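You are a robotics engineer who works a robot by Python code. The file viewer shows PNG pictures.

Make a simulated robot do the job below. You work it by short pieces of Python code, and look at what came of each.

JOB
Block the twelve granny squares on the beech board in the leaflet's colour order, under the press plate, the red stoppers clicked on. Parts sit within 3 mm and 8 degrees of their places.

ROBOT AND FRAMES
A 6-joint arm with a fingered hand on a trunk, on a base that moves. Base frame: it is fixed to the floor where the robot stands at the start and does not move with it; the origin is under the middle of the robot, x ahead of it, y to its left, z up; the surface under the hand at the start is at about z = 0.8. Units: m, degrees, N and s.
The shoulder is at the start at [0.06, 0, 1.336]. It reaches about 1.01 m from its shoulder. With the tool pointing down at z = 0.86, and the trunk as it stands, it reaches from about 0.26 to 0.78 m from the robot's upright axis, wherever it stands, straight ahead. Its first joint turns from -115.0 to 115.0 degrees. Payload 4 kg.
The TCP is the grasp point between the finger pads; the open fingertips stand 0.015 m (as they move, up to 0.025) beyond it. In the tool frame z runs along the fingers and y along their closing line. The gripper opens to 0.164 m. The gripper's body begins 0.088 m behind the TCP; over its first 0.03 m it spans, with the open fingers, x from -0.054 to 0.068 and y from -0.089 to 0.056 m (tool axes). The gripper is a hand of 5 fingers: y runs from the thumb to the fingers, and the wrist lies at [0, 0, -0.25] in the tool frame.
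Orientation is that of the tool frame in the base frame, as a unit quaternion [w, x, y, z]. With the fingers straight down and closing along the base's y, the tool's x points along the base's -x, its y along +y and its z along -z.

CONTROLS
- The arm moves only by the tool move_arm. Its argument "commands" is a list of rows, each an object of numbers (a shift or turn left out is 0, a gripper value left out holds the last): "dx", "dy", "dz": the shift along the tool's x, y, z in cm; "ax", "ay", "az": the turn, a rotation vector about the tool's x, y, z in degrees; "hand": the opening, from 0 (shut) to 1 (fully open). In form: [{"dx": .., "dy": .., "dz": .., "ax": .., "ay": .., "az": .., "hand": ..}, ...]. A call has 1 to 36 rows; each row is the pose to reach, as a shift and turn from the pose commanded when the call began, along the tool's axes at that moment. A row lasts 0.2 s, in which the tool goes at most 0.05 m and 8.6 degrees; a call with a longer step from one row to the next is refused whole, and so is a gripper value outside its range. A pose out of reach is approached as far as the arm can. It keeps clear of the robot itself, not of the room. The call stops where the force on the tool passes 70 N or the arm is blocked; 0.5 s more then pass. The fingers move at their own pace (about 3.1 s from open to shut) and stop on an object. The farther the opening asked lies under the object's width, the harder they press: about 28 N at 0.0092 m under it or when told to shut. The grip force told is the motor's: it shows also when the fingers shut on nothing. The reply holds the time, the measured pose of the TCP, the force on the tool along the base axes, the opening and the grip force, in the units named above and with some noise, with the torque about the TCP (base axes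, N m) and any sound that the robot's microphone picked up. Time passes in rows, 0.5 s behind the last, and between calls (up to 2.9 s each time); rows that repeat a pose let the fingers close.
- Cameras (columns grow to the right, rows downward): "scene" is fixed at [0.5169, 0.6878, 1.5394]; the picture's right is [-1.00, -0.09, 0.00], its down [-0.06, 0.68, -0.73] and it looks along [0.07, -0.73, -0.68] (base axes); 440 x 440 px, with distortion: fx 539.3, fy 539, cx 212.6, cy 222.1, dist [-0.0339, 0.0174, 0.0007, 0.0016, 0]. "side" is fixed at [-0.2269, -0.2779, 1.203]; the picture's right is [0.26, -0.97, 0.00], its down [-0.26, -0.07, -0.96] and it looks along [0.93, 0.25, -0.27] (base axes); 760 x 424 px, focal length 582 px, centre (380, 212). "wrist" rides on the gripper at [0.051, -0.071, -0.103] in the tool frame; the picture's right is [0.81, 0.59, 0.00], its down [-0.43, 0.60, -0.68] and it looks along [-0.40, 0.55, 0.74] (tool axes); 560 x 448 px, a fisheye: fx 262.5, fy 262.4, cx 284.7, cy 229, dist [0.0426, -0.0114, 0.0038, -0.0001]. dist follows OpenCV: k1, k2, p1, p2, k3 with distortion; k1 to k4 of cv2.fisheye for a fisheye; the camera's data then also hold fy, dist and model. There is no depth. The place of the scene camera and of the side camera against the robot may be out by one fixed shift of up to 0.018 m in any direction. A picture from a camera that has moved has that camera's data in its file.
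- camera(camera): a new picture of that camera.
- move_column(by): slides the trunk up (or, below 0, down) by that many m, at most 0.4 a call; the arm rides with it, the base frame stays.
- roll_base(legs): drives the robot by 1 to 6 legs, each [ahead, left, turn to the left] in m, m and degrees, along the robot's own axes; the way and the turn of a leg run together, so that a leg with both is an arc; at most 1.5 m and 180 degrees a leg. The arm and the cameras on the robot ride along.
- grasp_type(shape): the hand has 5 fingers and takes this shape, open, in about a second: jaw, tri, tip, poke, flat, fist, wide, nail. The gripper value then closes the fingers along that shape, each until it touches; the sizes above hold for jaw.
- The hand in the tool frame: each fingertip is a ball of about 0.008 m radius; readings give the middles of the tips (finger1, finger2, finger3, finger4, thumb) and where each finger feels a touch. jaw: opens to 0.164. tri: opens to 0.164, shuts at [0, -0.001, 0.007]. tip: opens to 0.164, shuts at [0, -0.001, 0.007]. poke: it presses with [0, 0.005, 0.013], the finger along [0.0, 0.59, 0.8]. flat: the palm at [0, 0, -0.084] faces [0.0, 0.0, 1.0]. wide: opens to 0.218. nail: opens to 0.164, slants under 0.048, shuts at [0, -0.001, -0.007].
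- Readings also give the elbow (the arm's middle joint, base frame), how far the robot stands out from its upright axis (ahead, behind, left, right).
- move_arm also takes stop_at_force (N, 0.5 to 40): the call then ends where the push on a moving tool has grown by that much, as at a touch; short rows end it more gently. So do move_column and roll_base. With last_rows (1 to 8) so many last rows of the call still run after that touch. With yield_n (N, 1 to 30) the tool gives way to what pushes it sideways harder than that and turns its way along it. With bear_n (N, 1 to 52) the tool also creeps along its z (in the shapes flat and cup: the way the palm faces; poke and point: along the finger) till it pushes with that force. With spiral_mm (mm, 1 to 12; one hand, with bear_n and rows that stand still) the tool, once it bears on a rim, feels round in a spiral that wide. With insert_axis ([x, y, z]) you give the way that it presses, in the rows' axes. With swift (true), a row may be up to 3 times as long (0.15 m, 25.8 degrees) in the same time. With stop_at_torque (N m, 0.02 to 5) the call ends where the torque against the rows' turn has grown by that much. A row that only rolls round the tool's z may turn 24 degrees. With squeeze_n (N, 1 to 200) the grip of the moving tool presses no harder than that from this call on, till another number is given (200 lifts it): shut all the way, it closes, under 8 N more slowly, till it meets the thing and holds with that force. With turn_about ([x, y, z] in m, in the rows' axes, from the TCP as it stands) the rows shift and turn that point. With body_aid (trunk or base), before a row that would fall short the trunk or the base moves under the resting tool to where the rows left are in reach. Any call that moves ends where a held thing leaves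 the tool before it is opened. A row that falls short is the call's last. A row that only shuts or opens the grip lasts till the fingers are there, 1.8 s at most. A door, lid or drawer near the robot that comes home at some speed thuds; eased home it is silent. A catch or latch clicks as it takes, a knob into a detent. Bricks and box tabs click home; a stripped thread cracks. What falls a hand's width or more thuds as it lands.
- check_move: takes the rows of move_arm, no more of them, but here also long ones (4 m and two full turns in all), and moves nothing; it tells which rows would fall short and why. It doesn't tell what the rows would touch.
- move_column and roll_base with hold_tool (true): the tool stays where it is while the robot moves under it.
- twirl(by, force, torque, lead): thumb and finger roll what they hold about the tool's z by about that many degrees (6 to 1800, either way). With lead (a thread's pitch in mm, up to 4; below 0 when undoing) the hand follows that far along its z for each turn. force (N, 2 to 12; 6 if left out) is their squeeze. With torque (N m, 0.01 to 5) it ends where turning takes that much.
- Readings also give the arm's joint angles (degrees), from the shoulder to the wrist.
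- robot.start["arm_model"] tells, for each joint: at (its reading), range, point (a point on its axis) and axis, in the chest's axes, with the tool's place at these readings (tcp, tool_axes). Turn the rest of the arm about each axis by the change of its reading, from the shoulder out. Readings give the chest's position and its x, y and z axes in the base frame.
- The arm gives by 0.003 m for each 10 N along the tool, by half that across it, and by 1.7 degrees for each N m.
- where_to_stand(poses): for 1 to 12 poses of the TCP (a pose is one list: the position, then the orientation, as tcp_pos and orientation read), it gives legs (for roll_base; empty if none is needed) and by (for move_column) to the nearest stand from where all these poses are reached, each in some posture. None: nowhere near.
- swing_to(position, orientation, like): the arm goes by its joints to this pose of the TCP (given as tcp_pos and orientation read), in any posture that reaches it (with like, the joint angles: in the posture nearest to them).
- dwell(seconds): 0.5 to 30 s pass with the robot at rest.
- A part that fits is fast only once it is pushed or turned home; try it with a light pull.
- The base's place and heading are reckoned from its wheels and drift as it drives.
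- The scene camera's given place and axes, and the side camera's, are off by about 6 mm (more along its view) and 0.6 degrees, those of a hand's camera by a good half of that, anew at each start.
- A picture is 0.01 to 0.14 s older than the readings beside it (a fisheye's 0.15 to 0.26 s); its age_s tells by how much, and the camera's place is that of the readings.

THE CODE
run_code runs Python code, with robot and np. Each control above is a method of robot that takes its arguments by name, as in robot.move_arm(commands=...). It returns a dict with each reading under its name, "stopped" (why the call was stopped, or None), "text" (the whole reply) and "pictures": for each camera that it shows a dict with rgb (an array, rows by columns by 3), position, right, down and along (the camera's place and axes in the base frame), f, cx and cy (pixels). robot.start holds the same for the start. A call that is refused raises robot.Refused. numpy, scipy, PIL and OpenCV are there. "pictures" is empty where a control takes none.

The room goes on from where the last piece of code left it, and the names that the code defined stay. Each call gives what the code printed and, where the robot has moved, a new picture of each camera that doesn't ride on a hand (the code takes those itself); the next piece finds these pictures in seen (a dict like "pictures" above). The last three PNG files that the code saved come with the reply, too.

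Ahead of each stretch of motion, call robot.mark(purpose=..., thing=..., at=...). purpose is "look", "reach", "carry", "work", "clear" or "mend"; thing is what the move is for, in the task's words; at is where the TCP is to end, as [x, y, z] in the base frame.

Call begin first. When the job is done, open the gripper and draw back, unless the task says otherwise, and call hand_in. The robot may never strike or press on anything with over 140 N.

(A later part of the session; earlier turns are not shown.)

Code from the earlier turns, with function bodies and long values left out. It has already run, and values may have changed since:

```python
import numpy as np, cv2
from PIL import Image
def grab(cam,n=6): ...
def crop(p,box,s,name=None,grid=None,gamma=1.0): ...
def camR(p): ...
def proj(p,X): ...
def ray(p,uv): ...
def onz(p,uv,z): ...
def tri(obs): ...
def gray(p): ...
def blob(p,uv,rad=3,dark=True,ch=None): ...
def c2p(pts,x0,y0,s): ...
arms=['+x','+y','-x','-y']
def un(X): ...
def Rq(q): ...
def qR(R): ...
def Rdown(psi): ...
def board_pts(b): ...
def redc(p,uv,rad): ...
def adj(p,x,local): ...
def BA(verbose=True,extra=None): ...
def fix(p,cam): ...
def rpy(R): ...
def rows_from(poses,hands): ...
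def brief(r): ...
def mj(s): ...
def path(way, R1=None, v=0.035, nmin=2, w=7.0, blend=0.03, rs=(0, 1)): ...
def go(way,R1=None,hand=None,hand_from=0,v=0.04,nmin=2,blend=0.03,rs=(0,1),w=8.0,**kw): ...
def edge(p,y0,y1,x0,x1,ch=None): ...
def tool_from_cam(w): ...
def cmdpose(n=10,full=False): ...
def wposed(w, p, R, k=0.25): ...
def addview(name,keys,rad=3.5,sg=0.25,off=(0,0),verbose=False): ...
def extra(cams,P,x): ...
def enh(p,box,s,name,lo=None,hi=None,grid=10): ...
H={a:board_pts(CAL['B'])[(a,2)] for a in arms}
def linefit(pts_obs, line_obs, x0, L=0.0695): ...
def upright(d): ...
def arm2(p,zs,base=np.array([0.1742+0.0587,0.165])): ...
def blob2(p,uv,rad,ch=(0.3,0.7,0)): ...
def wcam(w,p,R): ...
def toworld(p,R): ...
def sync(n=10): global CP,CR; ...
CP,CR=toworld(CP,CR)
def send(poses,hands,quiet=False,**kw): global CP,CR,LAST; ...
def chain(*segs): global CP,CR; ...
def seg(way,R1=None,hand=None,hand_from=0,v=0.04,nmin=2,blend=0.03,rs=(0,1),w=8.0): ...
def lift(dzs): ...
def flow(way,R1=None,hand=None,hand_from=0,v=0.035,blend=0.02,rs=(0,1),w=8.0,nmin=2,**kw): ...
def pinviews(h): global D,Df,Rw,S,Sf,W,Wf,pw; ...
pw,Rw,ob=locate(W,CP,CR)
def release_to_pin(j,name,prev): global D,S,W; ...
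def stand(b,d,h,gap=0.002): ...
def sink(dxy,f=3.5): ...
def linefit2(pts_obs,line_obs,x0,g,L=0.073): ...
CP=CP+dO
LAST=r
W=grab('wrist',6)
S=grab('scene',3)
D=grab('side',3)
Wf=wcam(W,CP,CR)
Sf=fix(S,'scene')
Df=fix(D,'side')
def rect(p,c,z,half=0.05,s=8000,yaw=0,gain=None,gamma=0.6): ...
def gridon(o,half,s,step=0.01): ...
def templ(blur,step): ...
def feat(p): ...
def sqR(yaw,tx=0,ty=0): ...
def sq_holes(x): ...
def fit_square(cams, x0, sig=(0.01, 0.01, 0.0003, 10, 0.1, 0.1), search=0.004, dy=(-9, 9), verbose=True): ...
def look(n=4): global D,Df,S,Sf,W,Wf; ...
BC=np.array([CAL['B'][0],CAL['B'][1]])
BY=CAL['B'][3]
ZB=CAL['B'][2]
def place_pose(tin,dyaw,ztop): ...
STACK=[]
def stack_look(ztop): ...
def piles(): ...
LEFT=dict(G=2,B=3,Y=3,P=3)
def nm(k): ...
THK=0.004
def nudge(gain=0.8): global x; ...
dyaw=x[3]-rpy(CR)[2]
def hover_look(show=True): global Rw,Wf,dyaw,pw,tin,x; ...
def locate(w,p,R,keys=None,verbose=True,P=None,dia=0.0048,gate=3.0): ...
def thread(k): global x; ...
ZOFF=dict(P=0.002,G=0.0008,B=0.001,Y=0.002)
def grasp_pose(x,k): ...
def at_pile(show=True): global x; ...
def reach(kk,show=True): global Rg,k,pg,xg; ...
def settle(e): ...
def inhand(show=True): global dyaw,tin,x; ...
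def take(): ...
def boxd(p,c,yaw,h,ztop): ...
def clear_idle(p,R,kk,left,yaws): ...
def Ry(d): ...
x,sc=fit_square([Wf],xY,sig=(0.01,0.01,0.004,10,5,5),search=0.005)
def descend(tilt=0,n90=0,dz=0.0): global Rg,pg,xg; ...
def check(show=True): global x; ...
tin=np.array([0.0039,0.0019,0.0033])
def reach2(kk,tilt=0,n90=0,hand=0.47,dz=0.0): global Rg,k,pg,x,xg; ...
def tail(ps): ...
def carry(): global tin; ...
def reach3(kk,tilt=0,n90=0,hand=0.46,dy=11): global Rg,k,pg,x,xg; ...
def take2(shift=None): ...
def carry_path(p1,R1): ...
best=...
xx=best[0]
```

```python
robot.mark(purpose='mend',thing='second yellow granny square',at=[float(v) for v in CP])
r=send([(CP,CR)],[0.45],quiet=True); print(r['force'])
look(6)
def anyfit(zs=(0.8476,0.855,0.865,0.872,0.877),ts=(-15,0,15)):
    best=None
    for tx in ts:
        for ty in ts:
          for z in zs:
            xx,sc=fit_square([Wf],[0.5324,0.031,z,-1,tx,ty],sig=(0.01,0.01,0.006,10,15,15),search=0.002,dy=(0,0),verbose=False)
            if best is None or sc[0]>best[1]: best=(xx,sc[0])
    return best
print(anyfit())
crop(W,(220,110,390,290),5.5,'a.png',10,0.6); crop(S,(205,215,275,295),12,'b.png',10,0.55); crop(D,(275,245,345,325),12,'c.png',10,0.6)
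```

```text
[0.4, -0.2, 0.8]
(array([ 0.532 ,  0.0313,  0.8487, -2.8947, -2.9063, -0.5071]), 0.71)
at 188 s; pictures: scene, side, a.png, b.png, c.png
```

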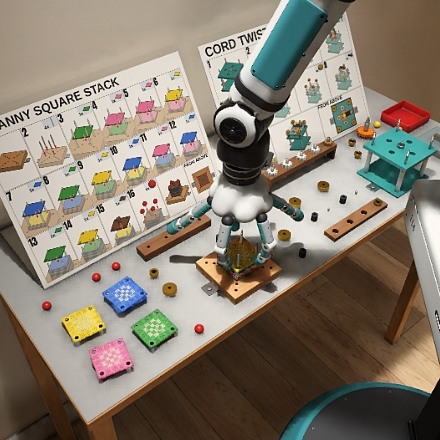

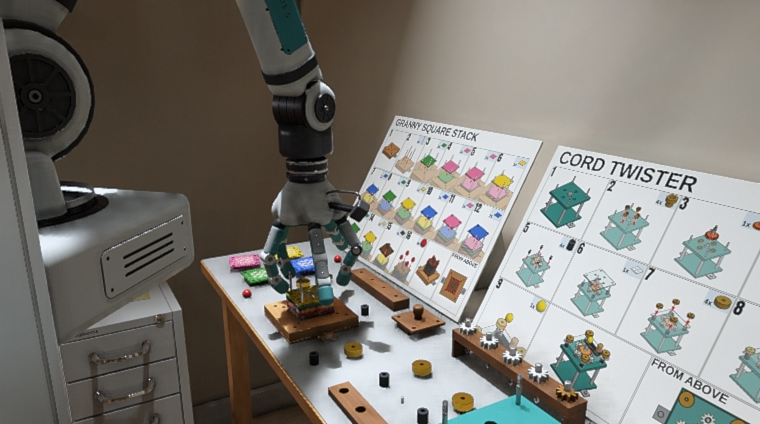

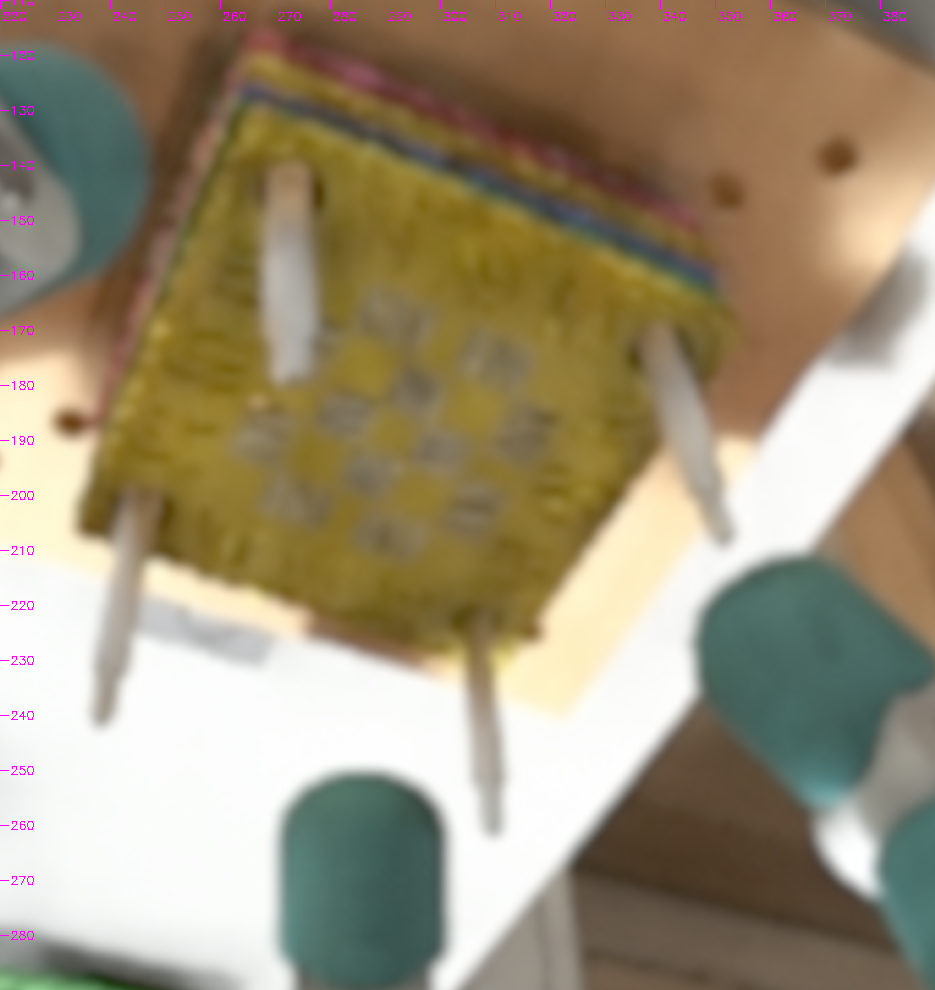

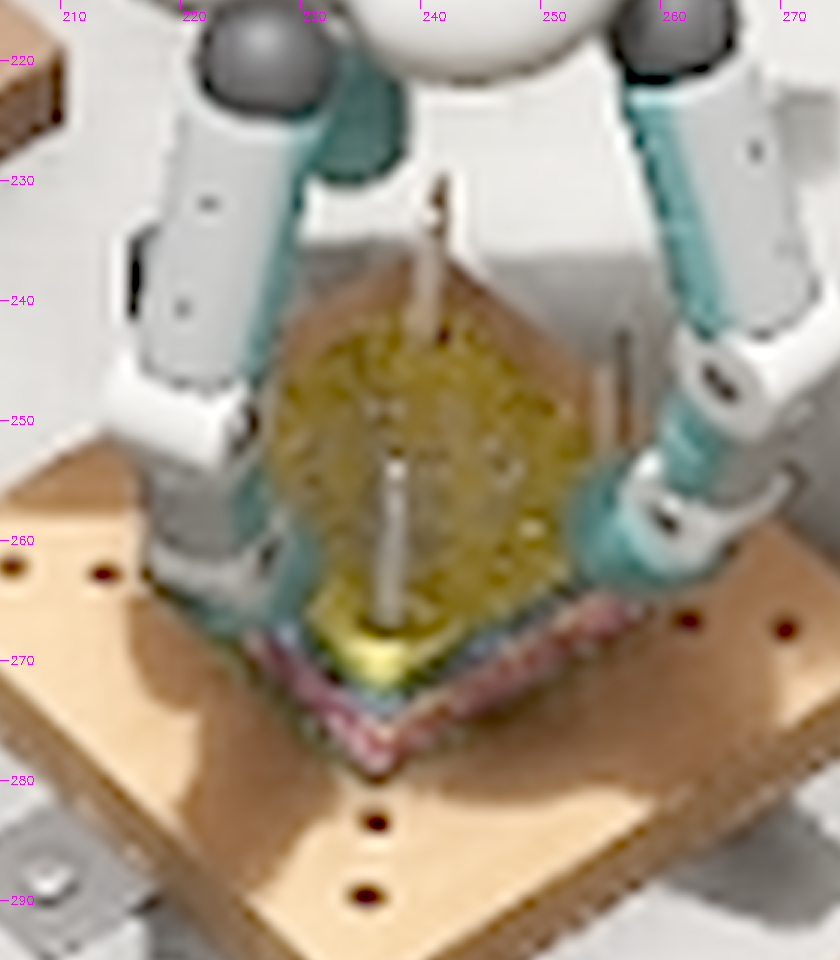

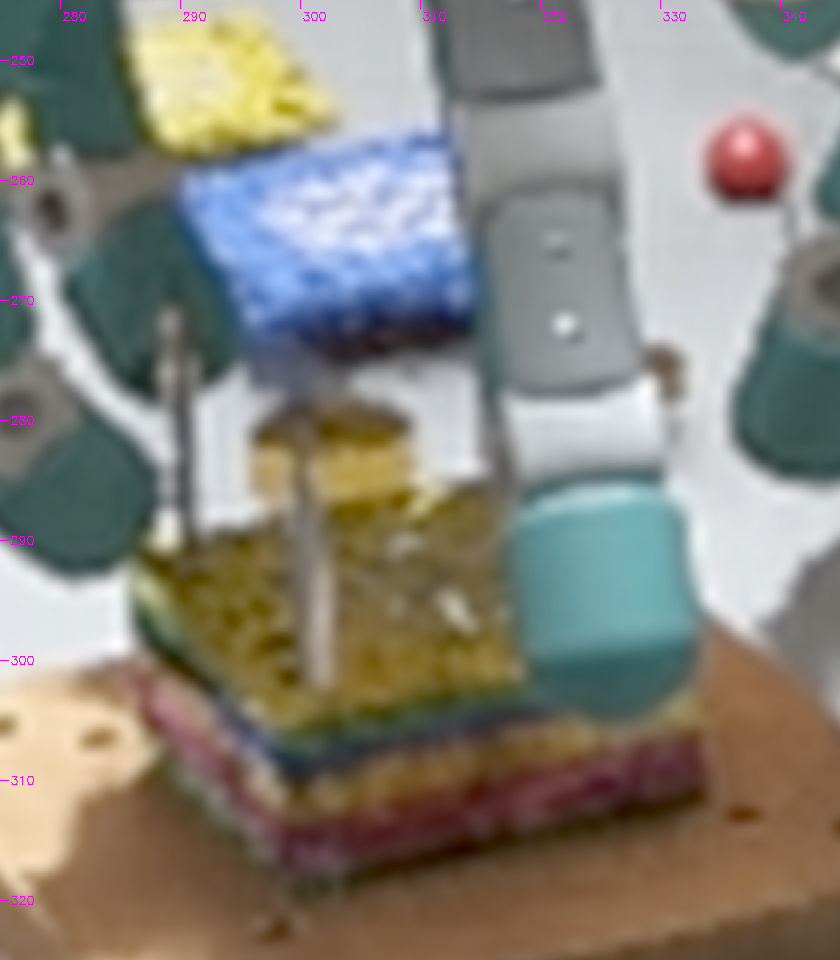

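```python
LEFT['Y']-=1; STACK.append(np.r_[BC,ZB+THK*7,BY,0,0]); piles()
e,sc=reach3('B',tilt=-0.3)
crop(S,(205,215,275,295),12,'a.png',10,0.7)
```

```text
G 1 [0.6617 0.1758 0.8147] yaw 1.9 [0.96]
B 2 [0.7238 0.1122 0.8187] yaw 4.5 [0.95]
Y 1 [0.7795 0.1763 0.8147] yaw -7.5 [0.89]
P 1 [0.7198 0.2375 0.8147] yaw -14.3 [0.95]
second blue granny square 15 force [-0.4, 0.0, -0.2] None
square [0.7233 0.1118 0.8195] yaw 4.5 tilt -0.3 -0.6 ncc [0.97]
in tool [0.0024 0.002  0.005 ] err mm [ 0.7 -0.2  1. ] dyaw -11.0 reading-cmd [ 0.6  1.3 -0.7]
stack 7 off mm [-0.4  0.4] yaw off -2.2 top over board 27.5 tilt [ 0.8 -1.5] [0.67, 0.6]
at 192 s; pictures: scene, side, b.png, c.png, a.png
```

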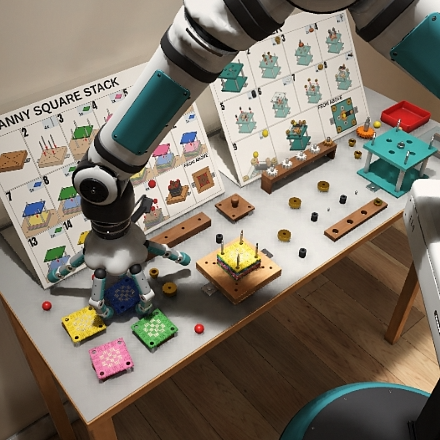

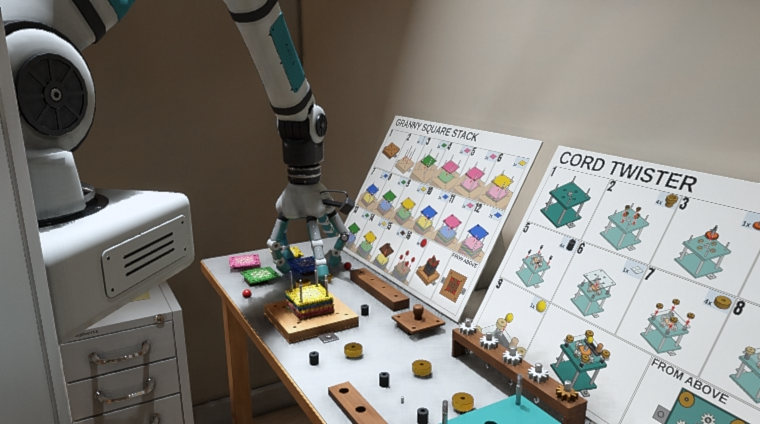

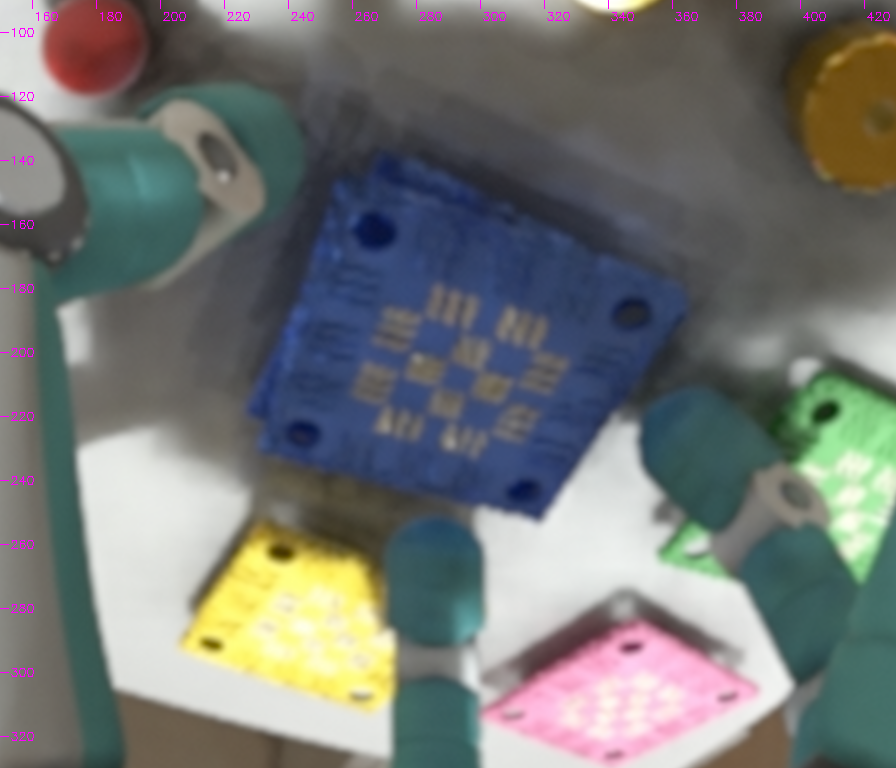

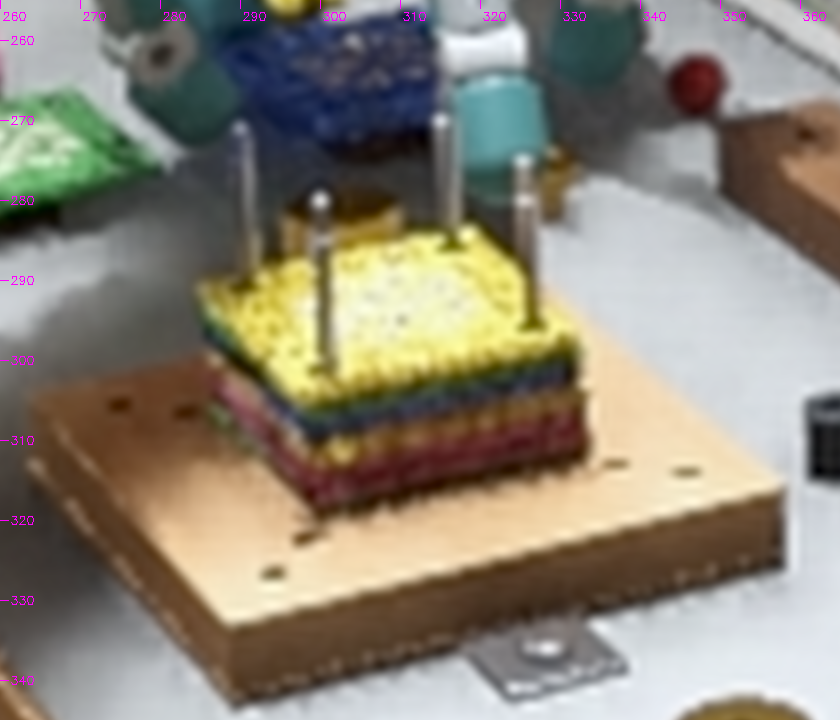

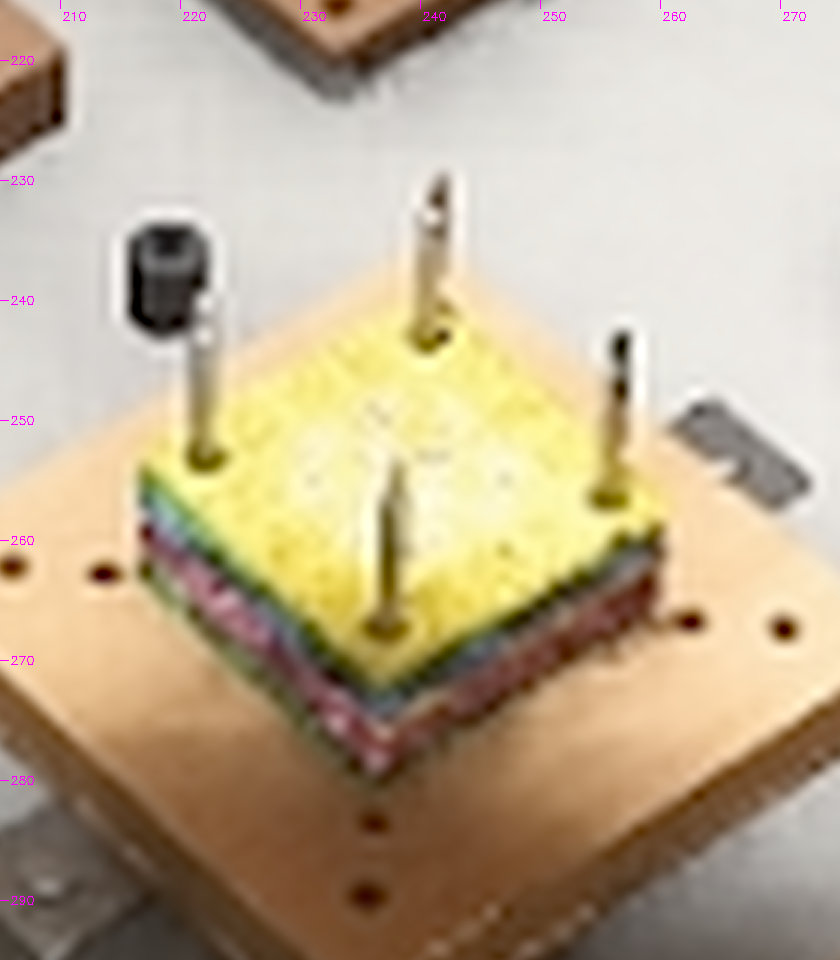

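```python
look(10)
def pinview(cam,raw,box,s,name,tips=None,g=0.8):
    o=crop(raw,box,s,None,5,g)
    for a in arms:
        for z in (0.0604,0.0534,THK*len(STACK)):
            q=(proj(cam,H[a]+[0,0,z])[0]-box[:2]+0.5)*s; cv2.drawMarker(o,(int(q[0]),int(q[1])),(255,0,0),0,7,1)
        if tips is not None:
            q=(proj(cam,tips[a])[0]-box[:2]+0.5)*s; cv2.drawMarker(o,(int(q[0]),int(q[1])),(0,160,255),1,9,1)
    Image.fromarray(o).save(name)
for a in arms: print(a,proj(Sf,H[a]+[0,0,0.0604])[0],proj(Df,H[a]+[0,0,0.0604])[0])
pinview(Sf,S,(212,222,266,272),18,'a.png'); pinview(Df,D,(282,260,336,306),18,'b.png')
```

```text
+x [221.986  239.8785] [315.529  265.7308]
+y [237.9138 253.6261] [289.7896 270.8015]
-x [256.4007 242.4793] [300.239 280.074]
-y [240.3325 229.2891] [326.7915 274.5838]
at 192 s; pictures: a.png, b.png
```

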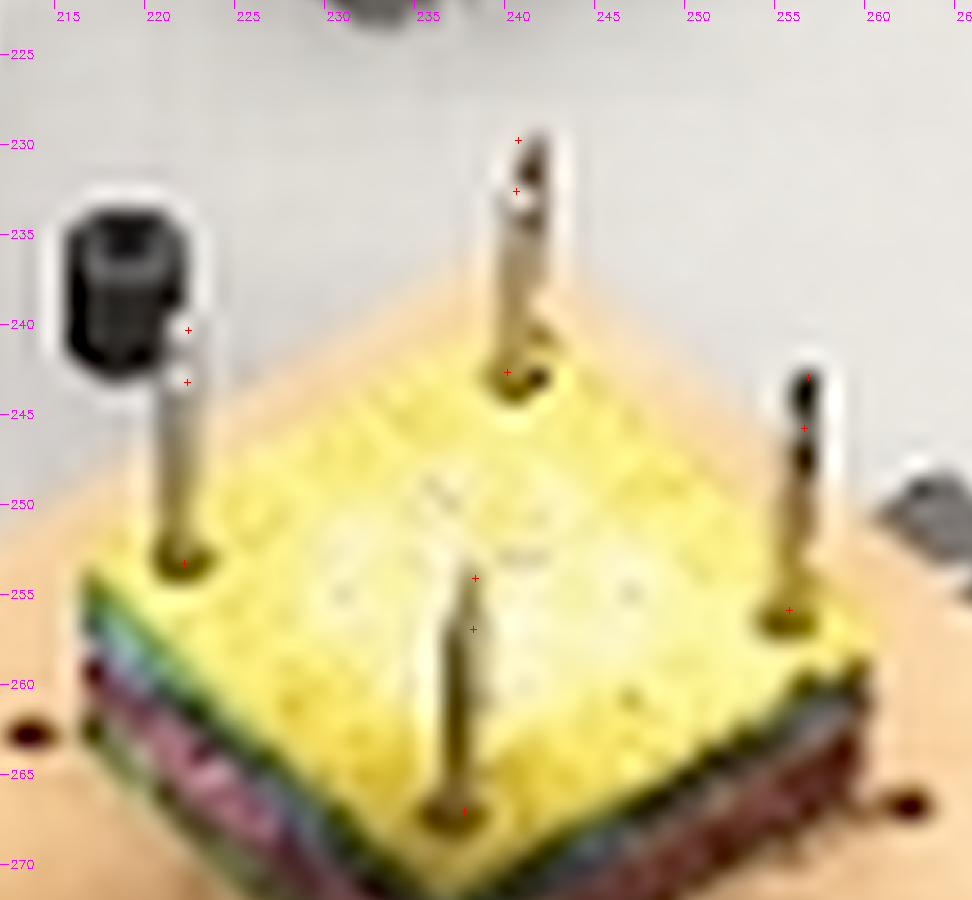

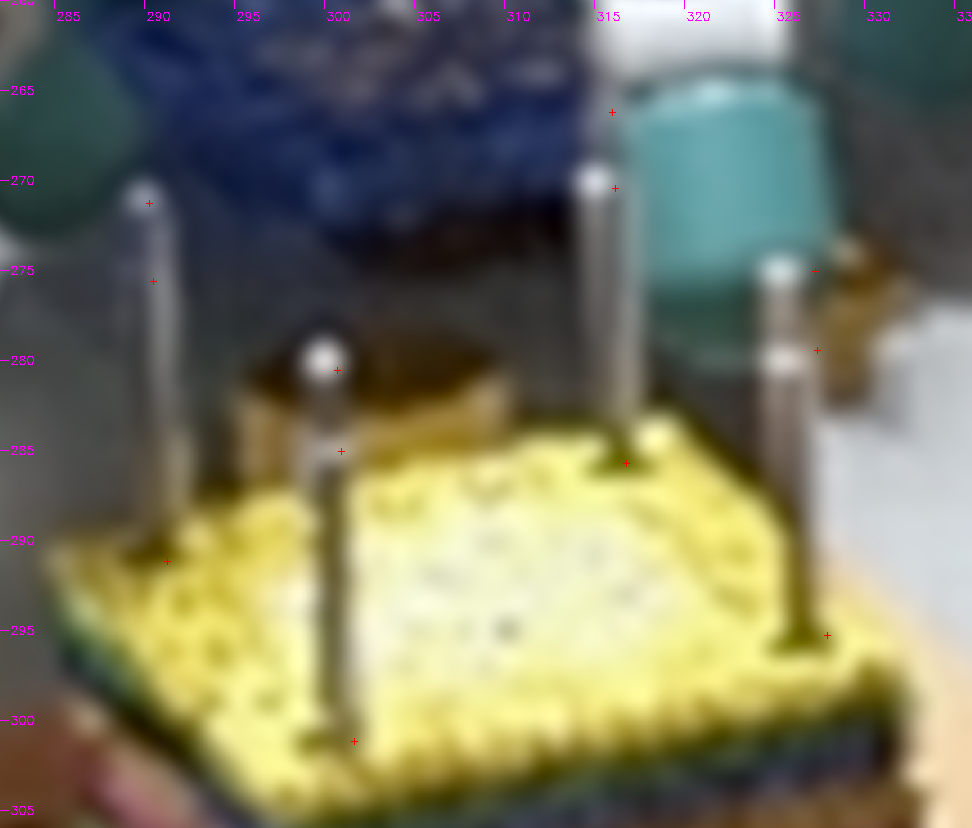

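```python
AIM=np.array([-0.0006,0.0005]); AIMY=-0.8
def place_pose(tin,dyaw,ztop):
    R=Rdown(BY+AIMY-dyaw); return np.array([*(BC+AIM),ztop])-R@tin,R
print(take2())
```

```text
lifted 2.9 0.0593 [None, [0.0189, 0.0247, 0.0063], [-0.0158, 0.0267, 0.0056], None, [0.0033, -0.0312, 0.0062]] None [-0.1018, -0.0331, -0.0027]
square [0.7237 0.1121 0.8501] yaw 3.1 tilt -0.3 0.6 ncc [0.96]
in tool [0.0019 0.0022 0.0044] dyaw -12.4
0.96
at 195 s; pictures: scene, side, a.png, b.png
```

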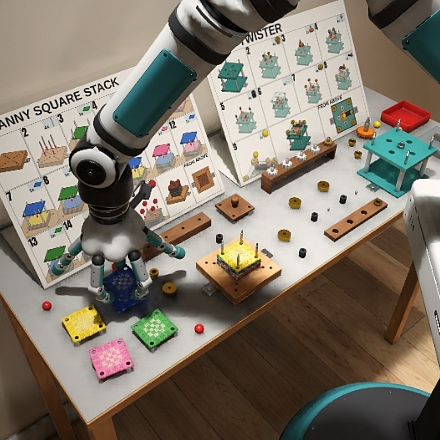

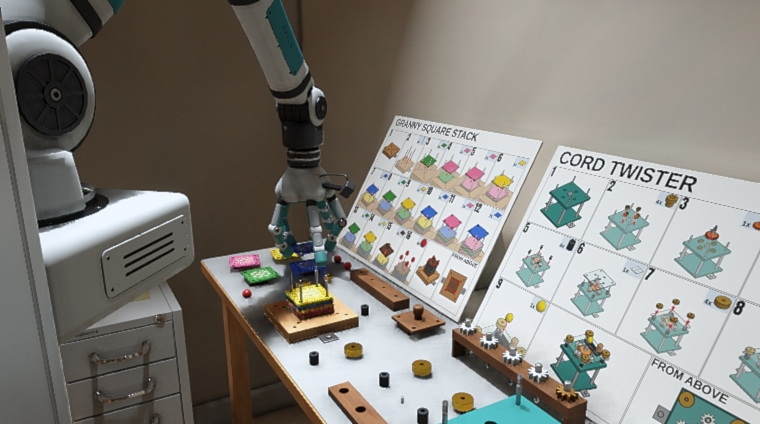

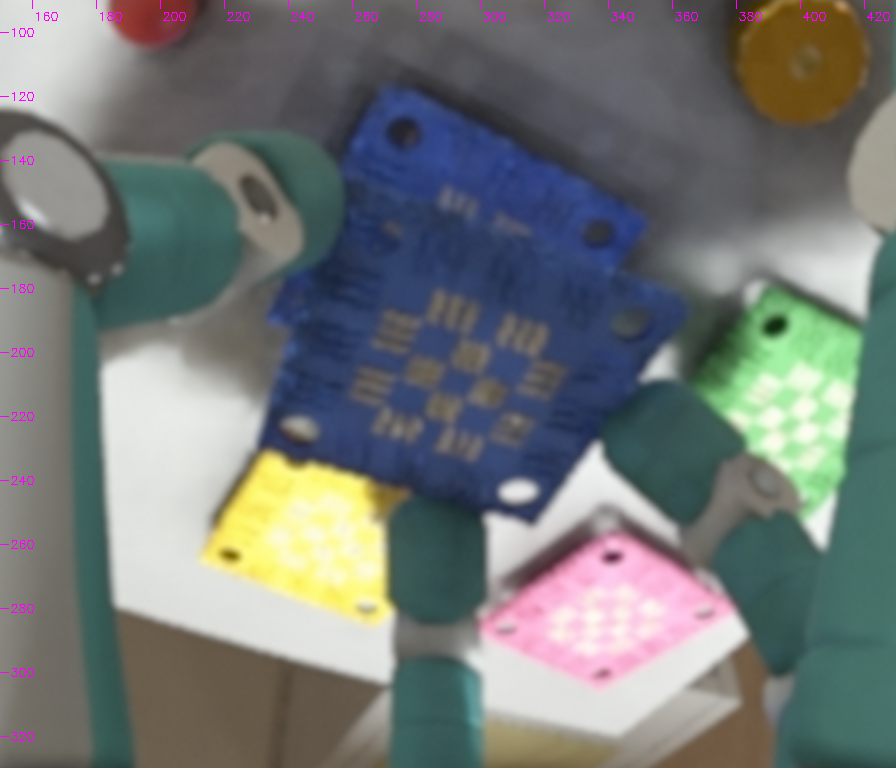

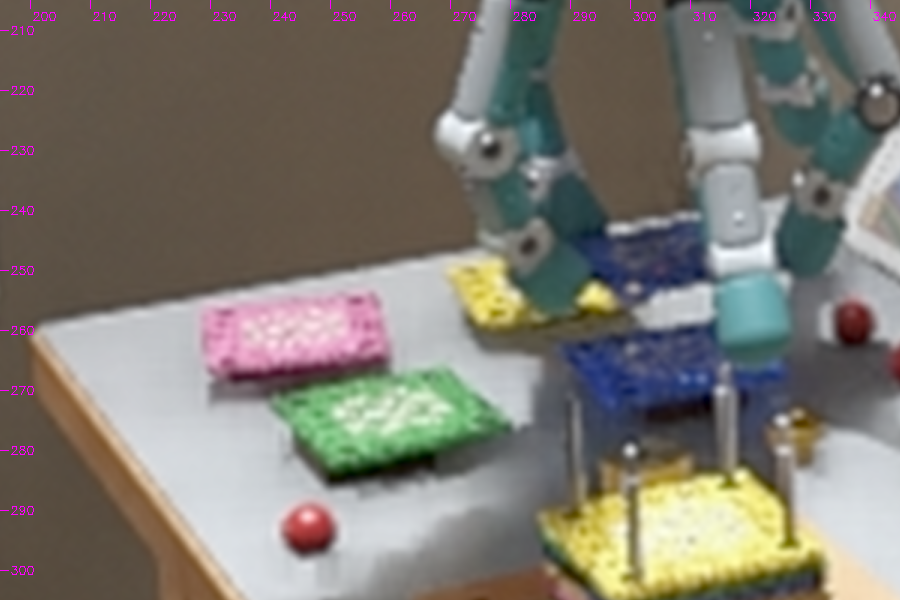

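```python
print(carry())
```

```text
13 [-0.3, 0.2, -0.1] 3.4 None
locate: too few
square [0.5316 0.0313 0.8903] yaw -1.9 tilt -0.3 0.9 ncc [0.95]
square [0.5316 0.0313 0.8903] yaw -1.9 tilt -0.2 1.0 ncc [0.95, 0.91]
in tool [0.002  0.0019 0.0042] dyaw -12.4 off centre mm [-0.7156  0.2348] yaw off -0.81
0.95
at 198 s; pictures: scene, side, a.png
```

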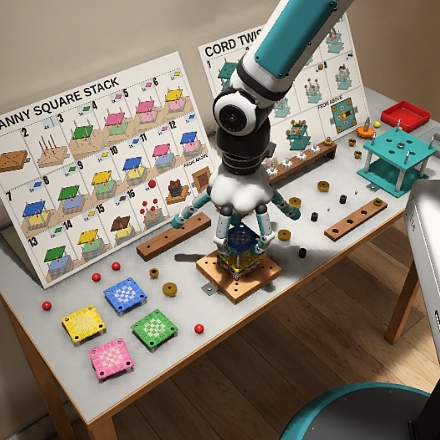

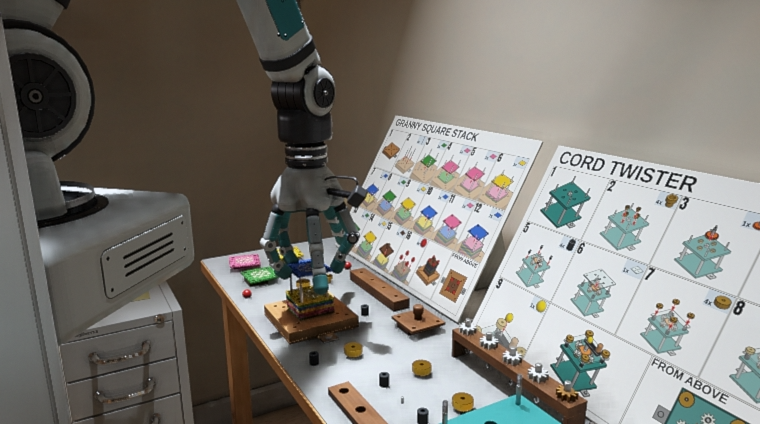

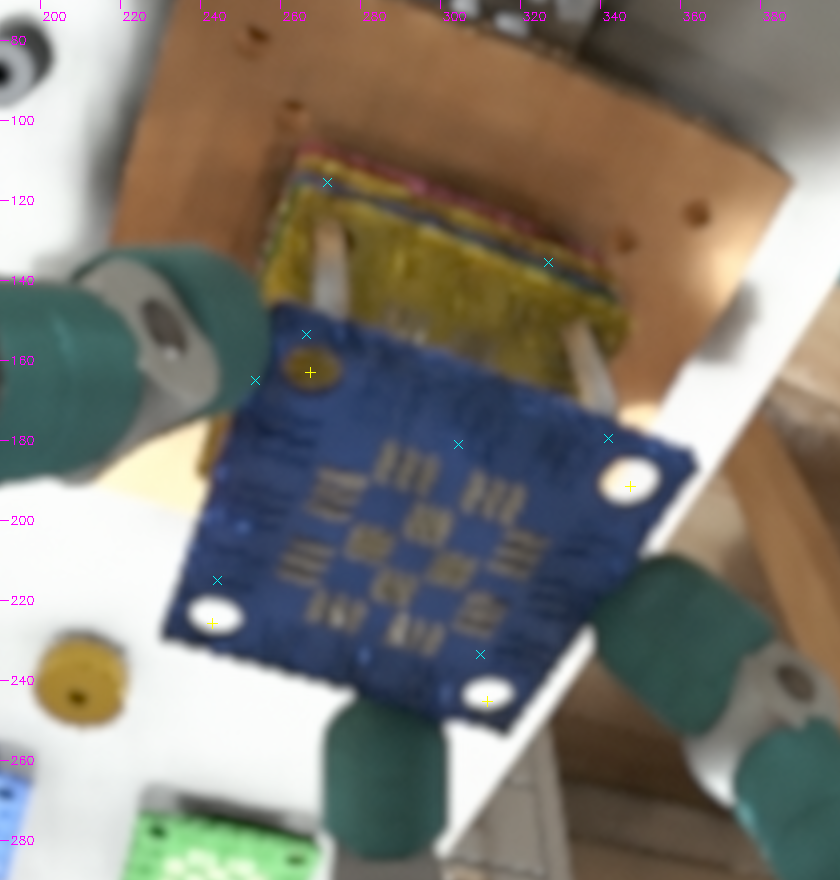

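```python
AIM=np.array([-0.0009,0.0007]); AIMY=-1.2
def thread_on():
    global x,t1
    t0,d0=tin.copy(),dyaw
    p1,R1=place_pose(tin,dyaw,0.890); p1[:2]-=0.6*(pw-CP)[:2]; p1[2]=CP[2]
    ps=[(p1+[0,0,-dz],R1) for dz in (0.001,0.004,0.008,0.012,0.016,0.019)]
    r=send(ps,[None]*len(ps),quiet=True); print('threaded: force',r['force'],'grip',r['finger_force'])
    look(3)
    x,sc=fit_square([Wf],np.r_[CP+CR@t0,rpy(CR)[2]+d0,0,0],sig=(0.01,0.01,0.003,15,6,6),search=0.002,dy=(-3,3))
    t1=CR.T@(x[:3]-CP); crop(W,(190,70,400,290),4,'a.png',20,0.7)
    assert sc[0]>0.8 and np.linalg.norm(t1-t0)<0.0028 and max(abs(x[4:]))<4.5,('shifted',t1-t0)
def lower(k,push=None):
    n=len(STACK); top=ZB+THK*n
    zrel=max(0.8365,top+THK+0.002+t1[2]); ps=[]
    pe,Re=CP.copy(),CR
    if push is not None:
        R=Rdown(BY+push[2]-dyaw); p=np.array([*(BC+push[:2]),0])-R@tin; p[2]=CP[2]-0.001
        ps+=[(0.5*(p+CP),R),(p,R),(p+[0,0,-0.002],R)]
        Re=Rdown(BY+0.3*push[2]-dyaw); pe=np.array([*(BC+0.3*np.array(push[:2])),0])-Re@tin
    z0=ps[-1][0][2] if ps else CP[2]; pa=ps[-1][0] if ps else CP
    if zrel<z0-0.001:
        m=max(2,int(np.ceil((z0-zrel)/0.008))); pe[2]=zrel
        ps+=[(pa+(pe-pa)*mj((i+1)/m),Re) for i in range(m)]
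    if ps: r=send(ps,[None]*len(ps),quiet=True); print('down: force',r['force'],'grip',r['finger_force'],'z',CP[2])
    robot.mark(purpose='clear',thing=nm(k),at=[float(CP[0]),float(CP[1]),0.922])
    r=send([(CP,CR)],[0.45],quiet=True); LEFT[k]-=1
    look(); STACK.append(stack_look(top+THK)); piles()
    crop(W,(190,70,400,290),4,'b.png',20,0.7)
thread_on()
```

```text
threaded: force [0.1, 0.0, 0.5] grip 2.9
square [0.5314 0.0317 0.8713] yaw -2.4 tilt -0.3 0.9 ncc [0.94]
at 199 s; pictures: scene, side, a.png
```

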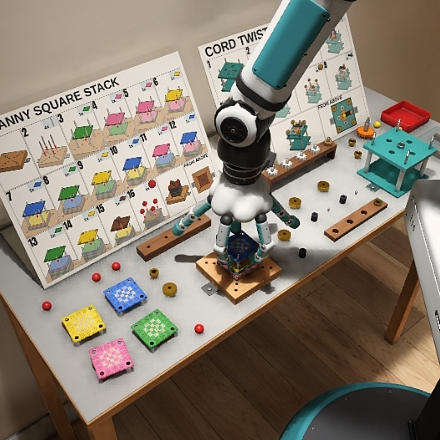

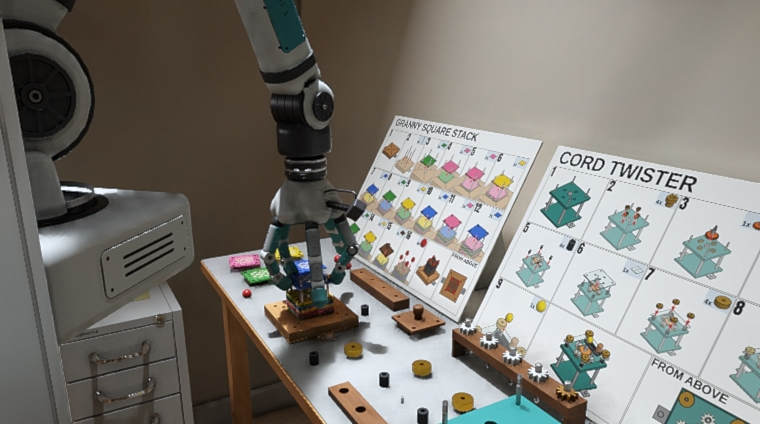

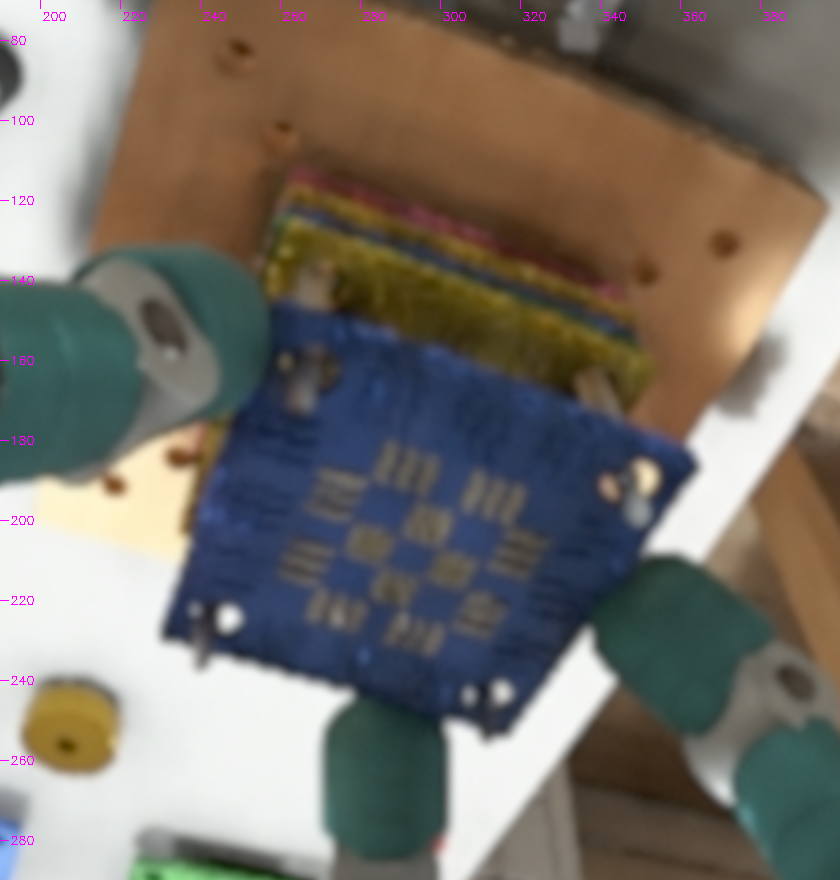

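```python
look(8)
pw,Rw,ob=locate(W,CP,CR,keys=[(a,i) for a in arms for i in (0,1)]); Wf=wcam(W,pw,Rw)
box=(220,110,380,270); s=6; o=crop(W,box,s,None,20,0.55)
for a in arms:
    for z in (0.0604,0.0534,0.028):
        q=(proj(Wf,H[a]+[0,0,z])[0]-box[:2])*s; cv2.drawMarker(o,(int(q[0]),int(q[1])),(255,0,0),0,8,1)
Image.fromarray(o).save('a.png')
def pinview(cam,raw,box,s,name,g=0.8):
    o=crop(raw,box,s,None,5,g)
    for a in arms:
        for z in (0.0604,0.0534,THK*len(STACK)):
            q=(proj(cam,H[a]+[0,0,z])[0]-box[:2])*s; cv2.drawMarker(o,(int(q[0]),int(q[1])),(255,0,0),0,7,1)
    Image.fromarray(o).save(name)
pinview(Sf,S,(212,222,266,272),16,'b.png',0.6); pinview(Df,D,(282,260,336,306),16,'c.png',0.6)
```

```text
locate n 3 dp mm [ 0.5  0.4 -0. ] rot [ 0.   -0.03  0.2 ] rms px 0.33
at 199 s; pictures: a.png, b.png, c.png
```

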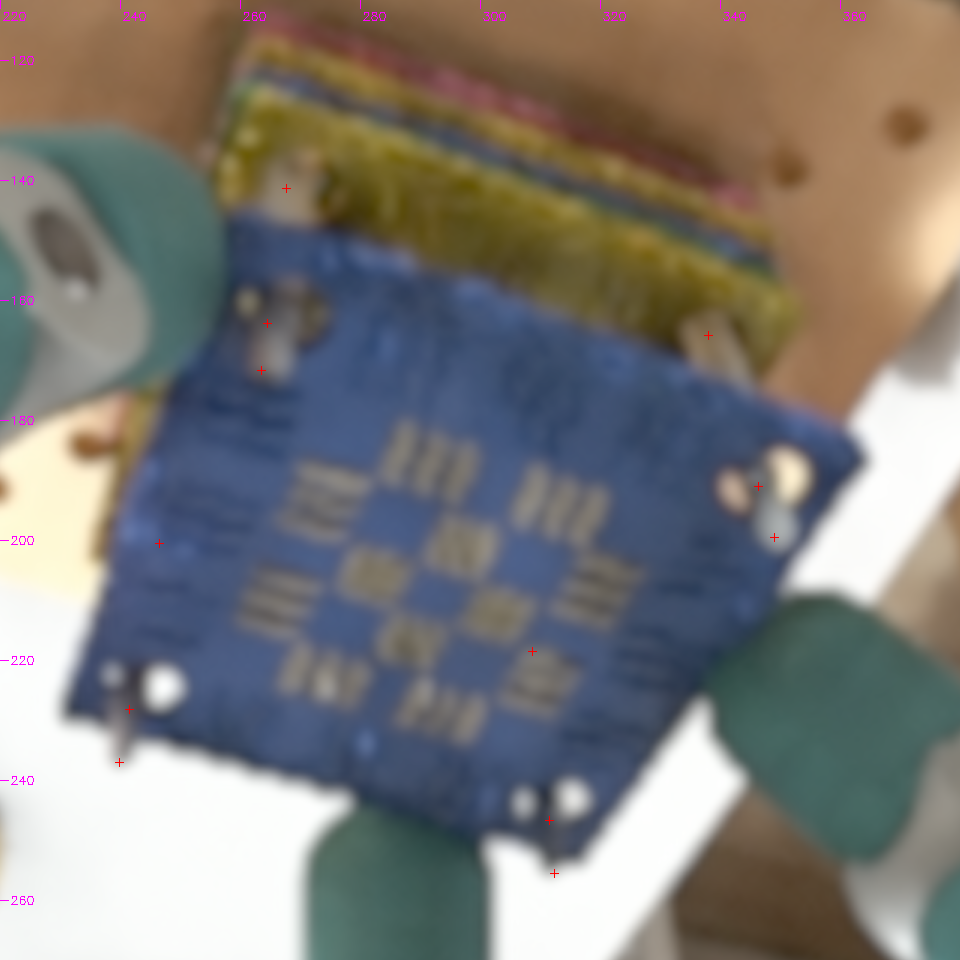

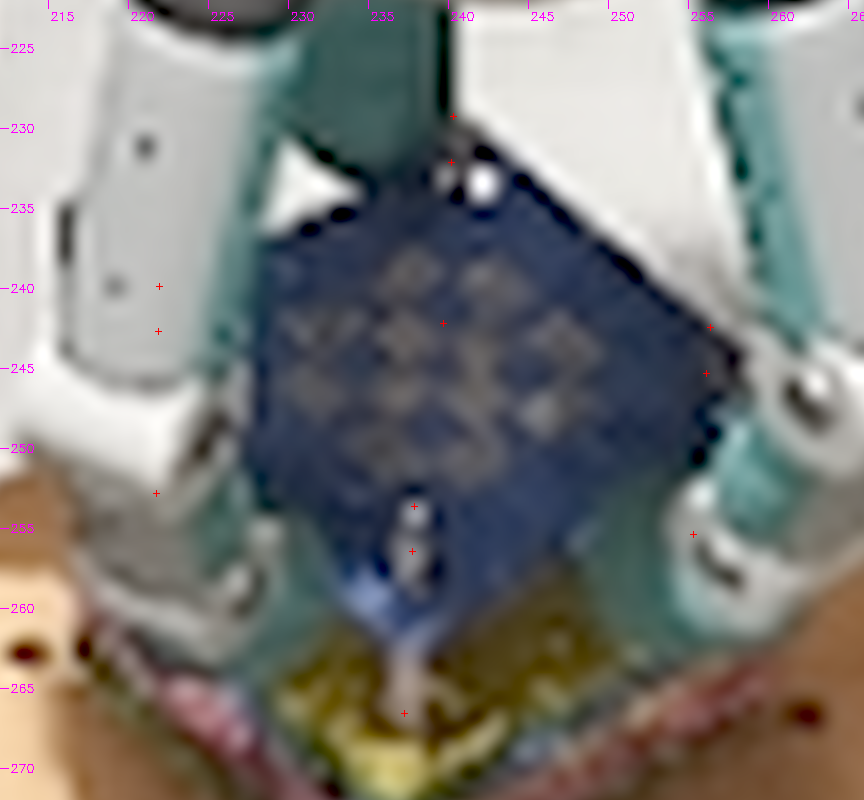

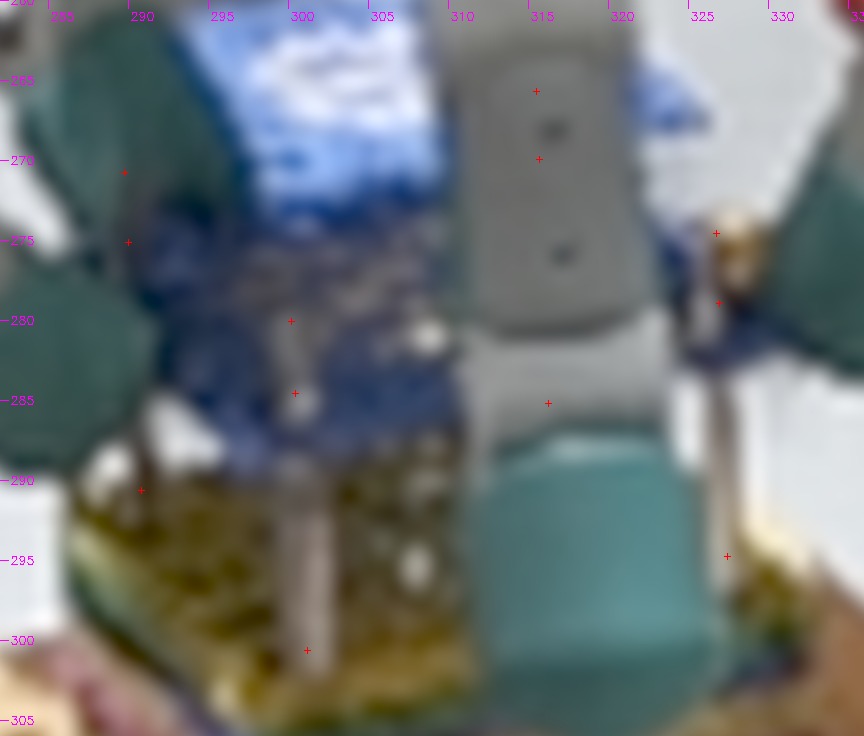

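```python
AIM=np.zeros(2); AIMY=0
def lower(k,centre=False):
    n=len(STACK); top=ZB+THK*n
    zrel=max(0.8365,top+THK+0.002+t1[2]); pe,Re=CP.copy(),CR
    if centre: pe,Re=place_pose(tin,dyaw,0.85)
    if zrel<CP[2]-0.001:
        pe[2]=zrel; r=go([pe],Re,v=0.012,quiet=True); print('down: force',r['force'],'grip',r['finger_force'],'z',CP[2])
    robot.mark(purpose='clear',thing=nm(k),at=[float(CP[0]),float(CP[1]),0.922])
    r=send([(CP,CR)],[0.45],quiet=True); LEFT[k]-=1
    look(); STACK.append(stack_look(top+THK)); piles()
    crop(W,(190,70,400,290),4,'a.png',20,0.7)
lower('B',True)
ZOFF.update(G=0.0010,B=0.0014,Y=0.0004,P=0.0010)
e,sc=reach3('P',tilt=0,dy=12)
```

```text
down: force [-0.3, -0.2, -0.2] grip 3.1 z 0.857730469169406
square [0.5318 0.0308 0.8515] yaw -1.0 tilt 0.2 -0.6 ncc [0.8, 0.78]
  stack: off mm [-0.6 -0.3] yaw off 0.1 top over board 31.9 mm
G 1 [0.6617 0.1758 0.8147] yaw 1.9 [0.96]
B 1 [0.7238 0.1107 0.8147] yaw -3.6 [0.95]
Y 1 [0.7794 0.1763 0.8147] yaw -7.6 [0.89]
P 1 [0.7198 0.2375 0.8147] yaw -14.3 [0.95]
third pink granny square 19 force [-1.2, -0.2, 0.2] None
square [0.7186 0.2374 0.8156] yaw -15.0 tilt 0.2 -0.6 ncc [0.94]
in tool [0.0029 0.002  0.0041] err mm [ 1.2 -0.2  0.1] dyaw -12.7 reading-cmd [ 0.2  1.6 -1.1]
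stack 8 off mm [-1.1 -0.7] yaw off 0.6 top over board 31.4 tilt [ 0.1 -0.7] [0.82, 0.78]
at 206 s; pictures: scene, side, a.png, b.png, c.png
```

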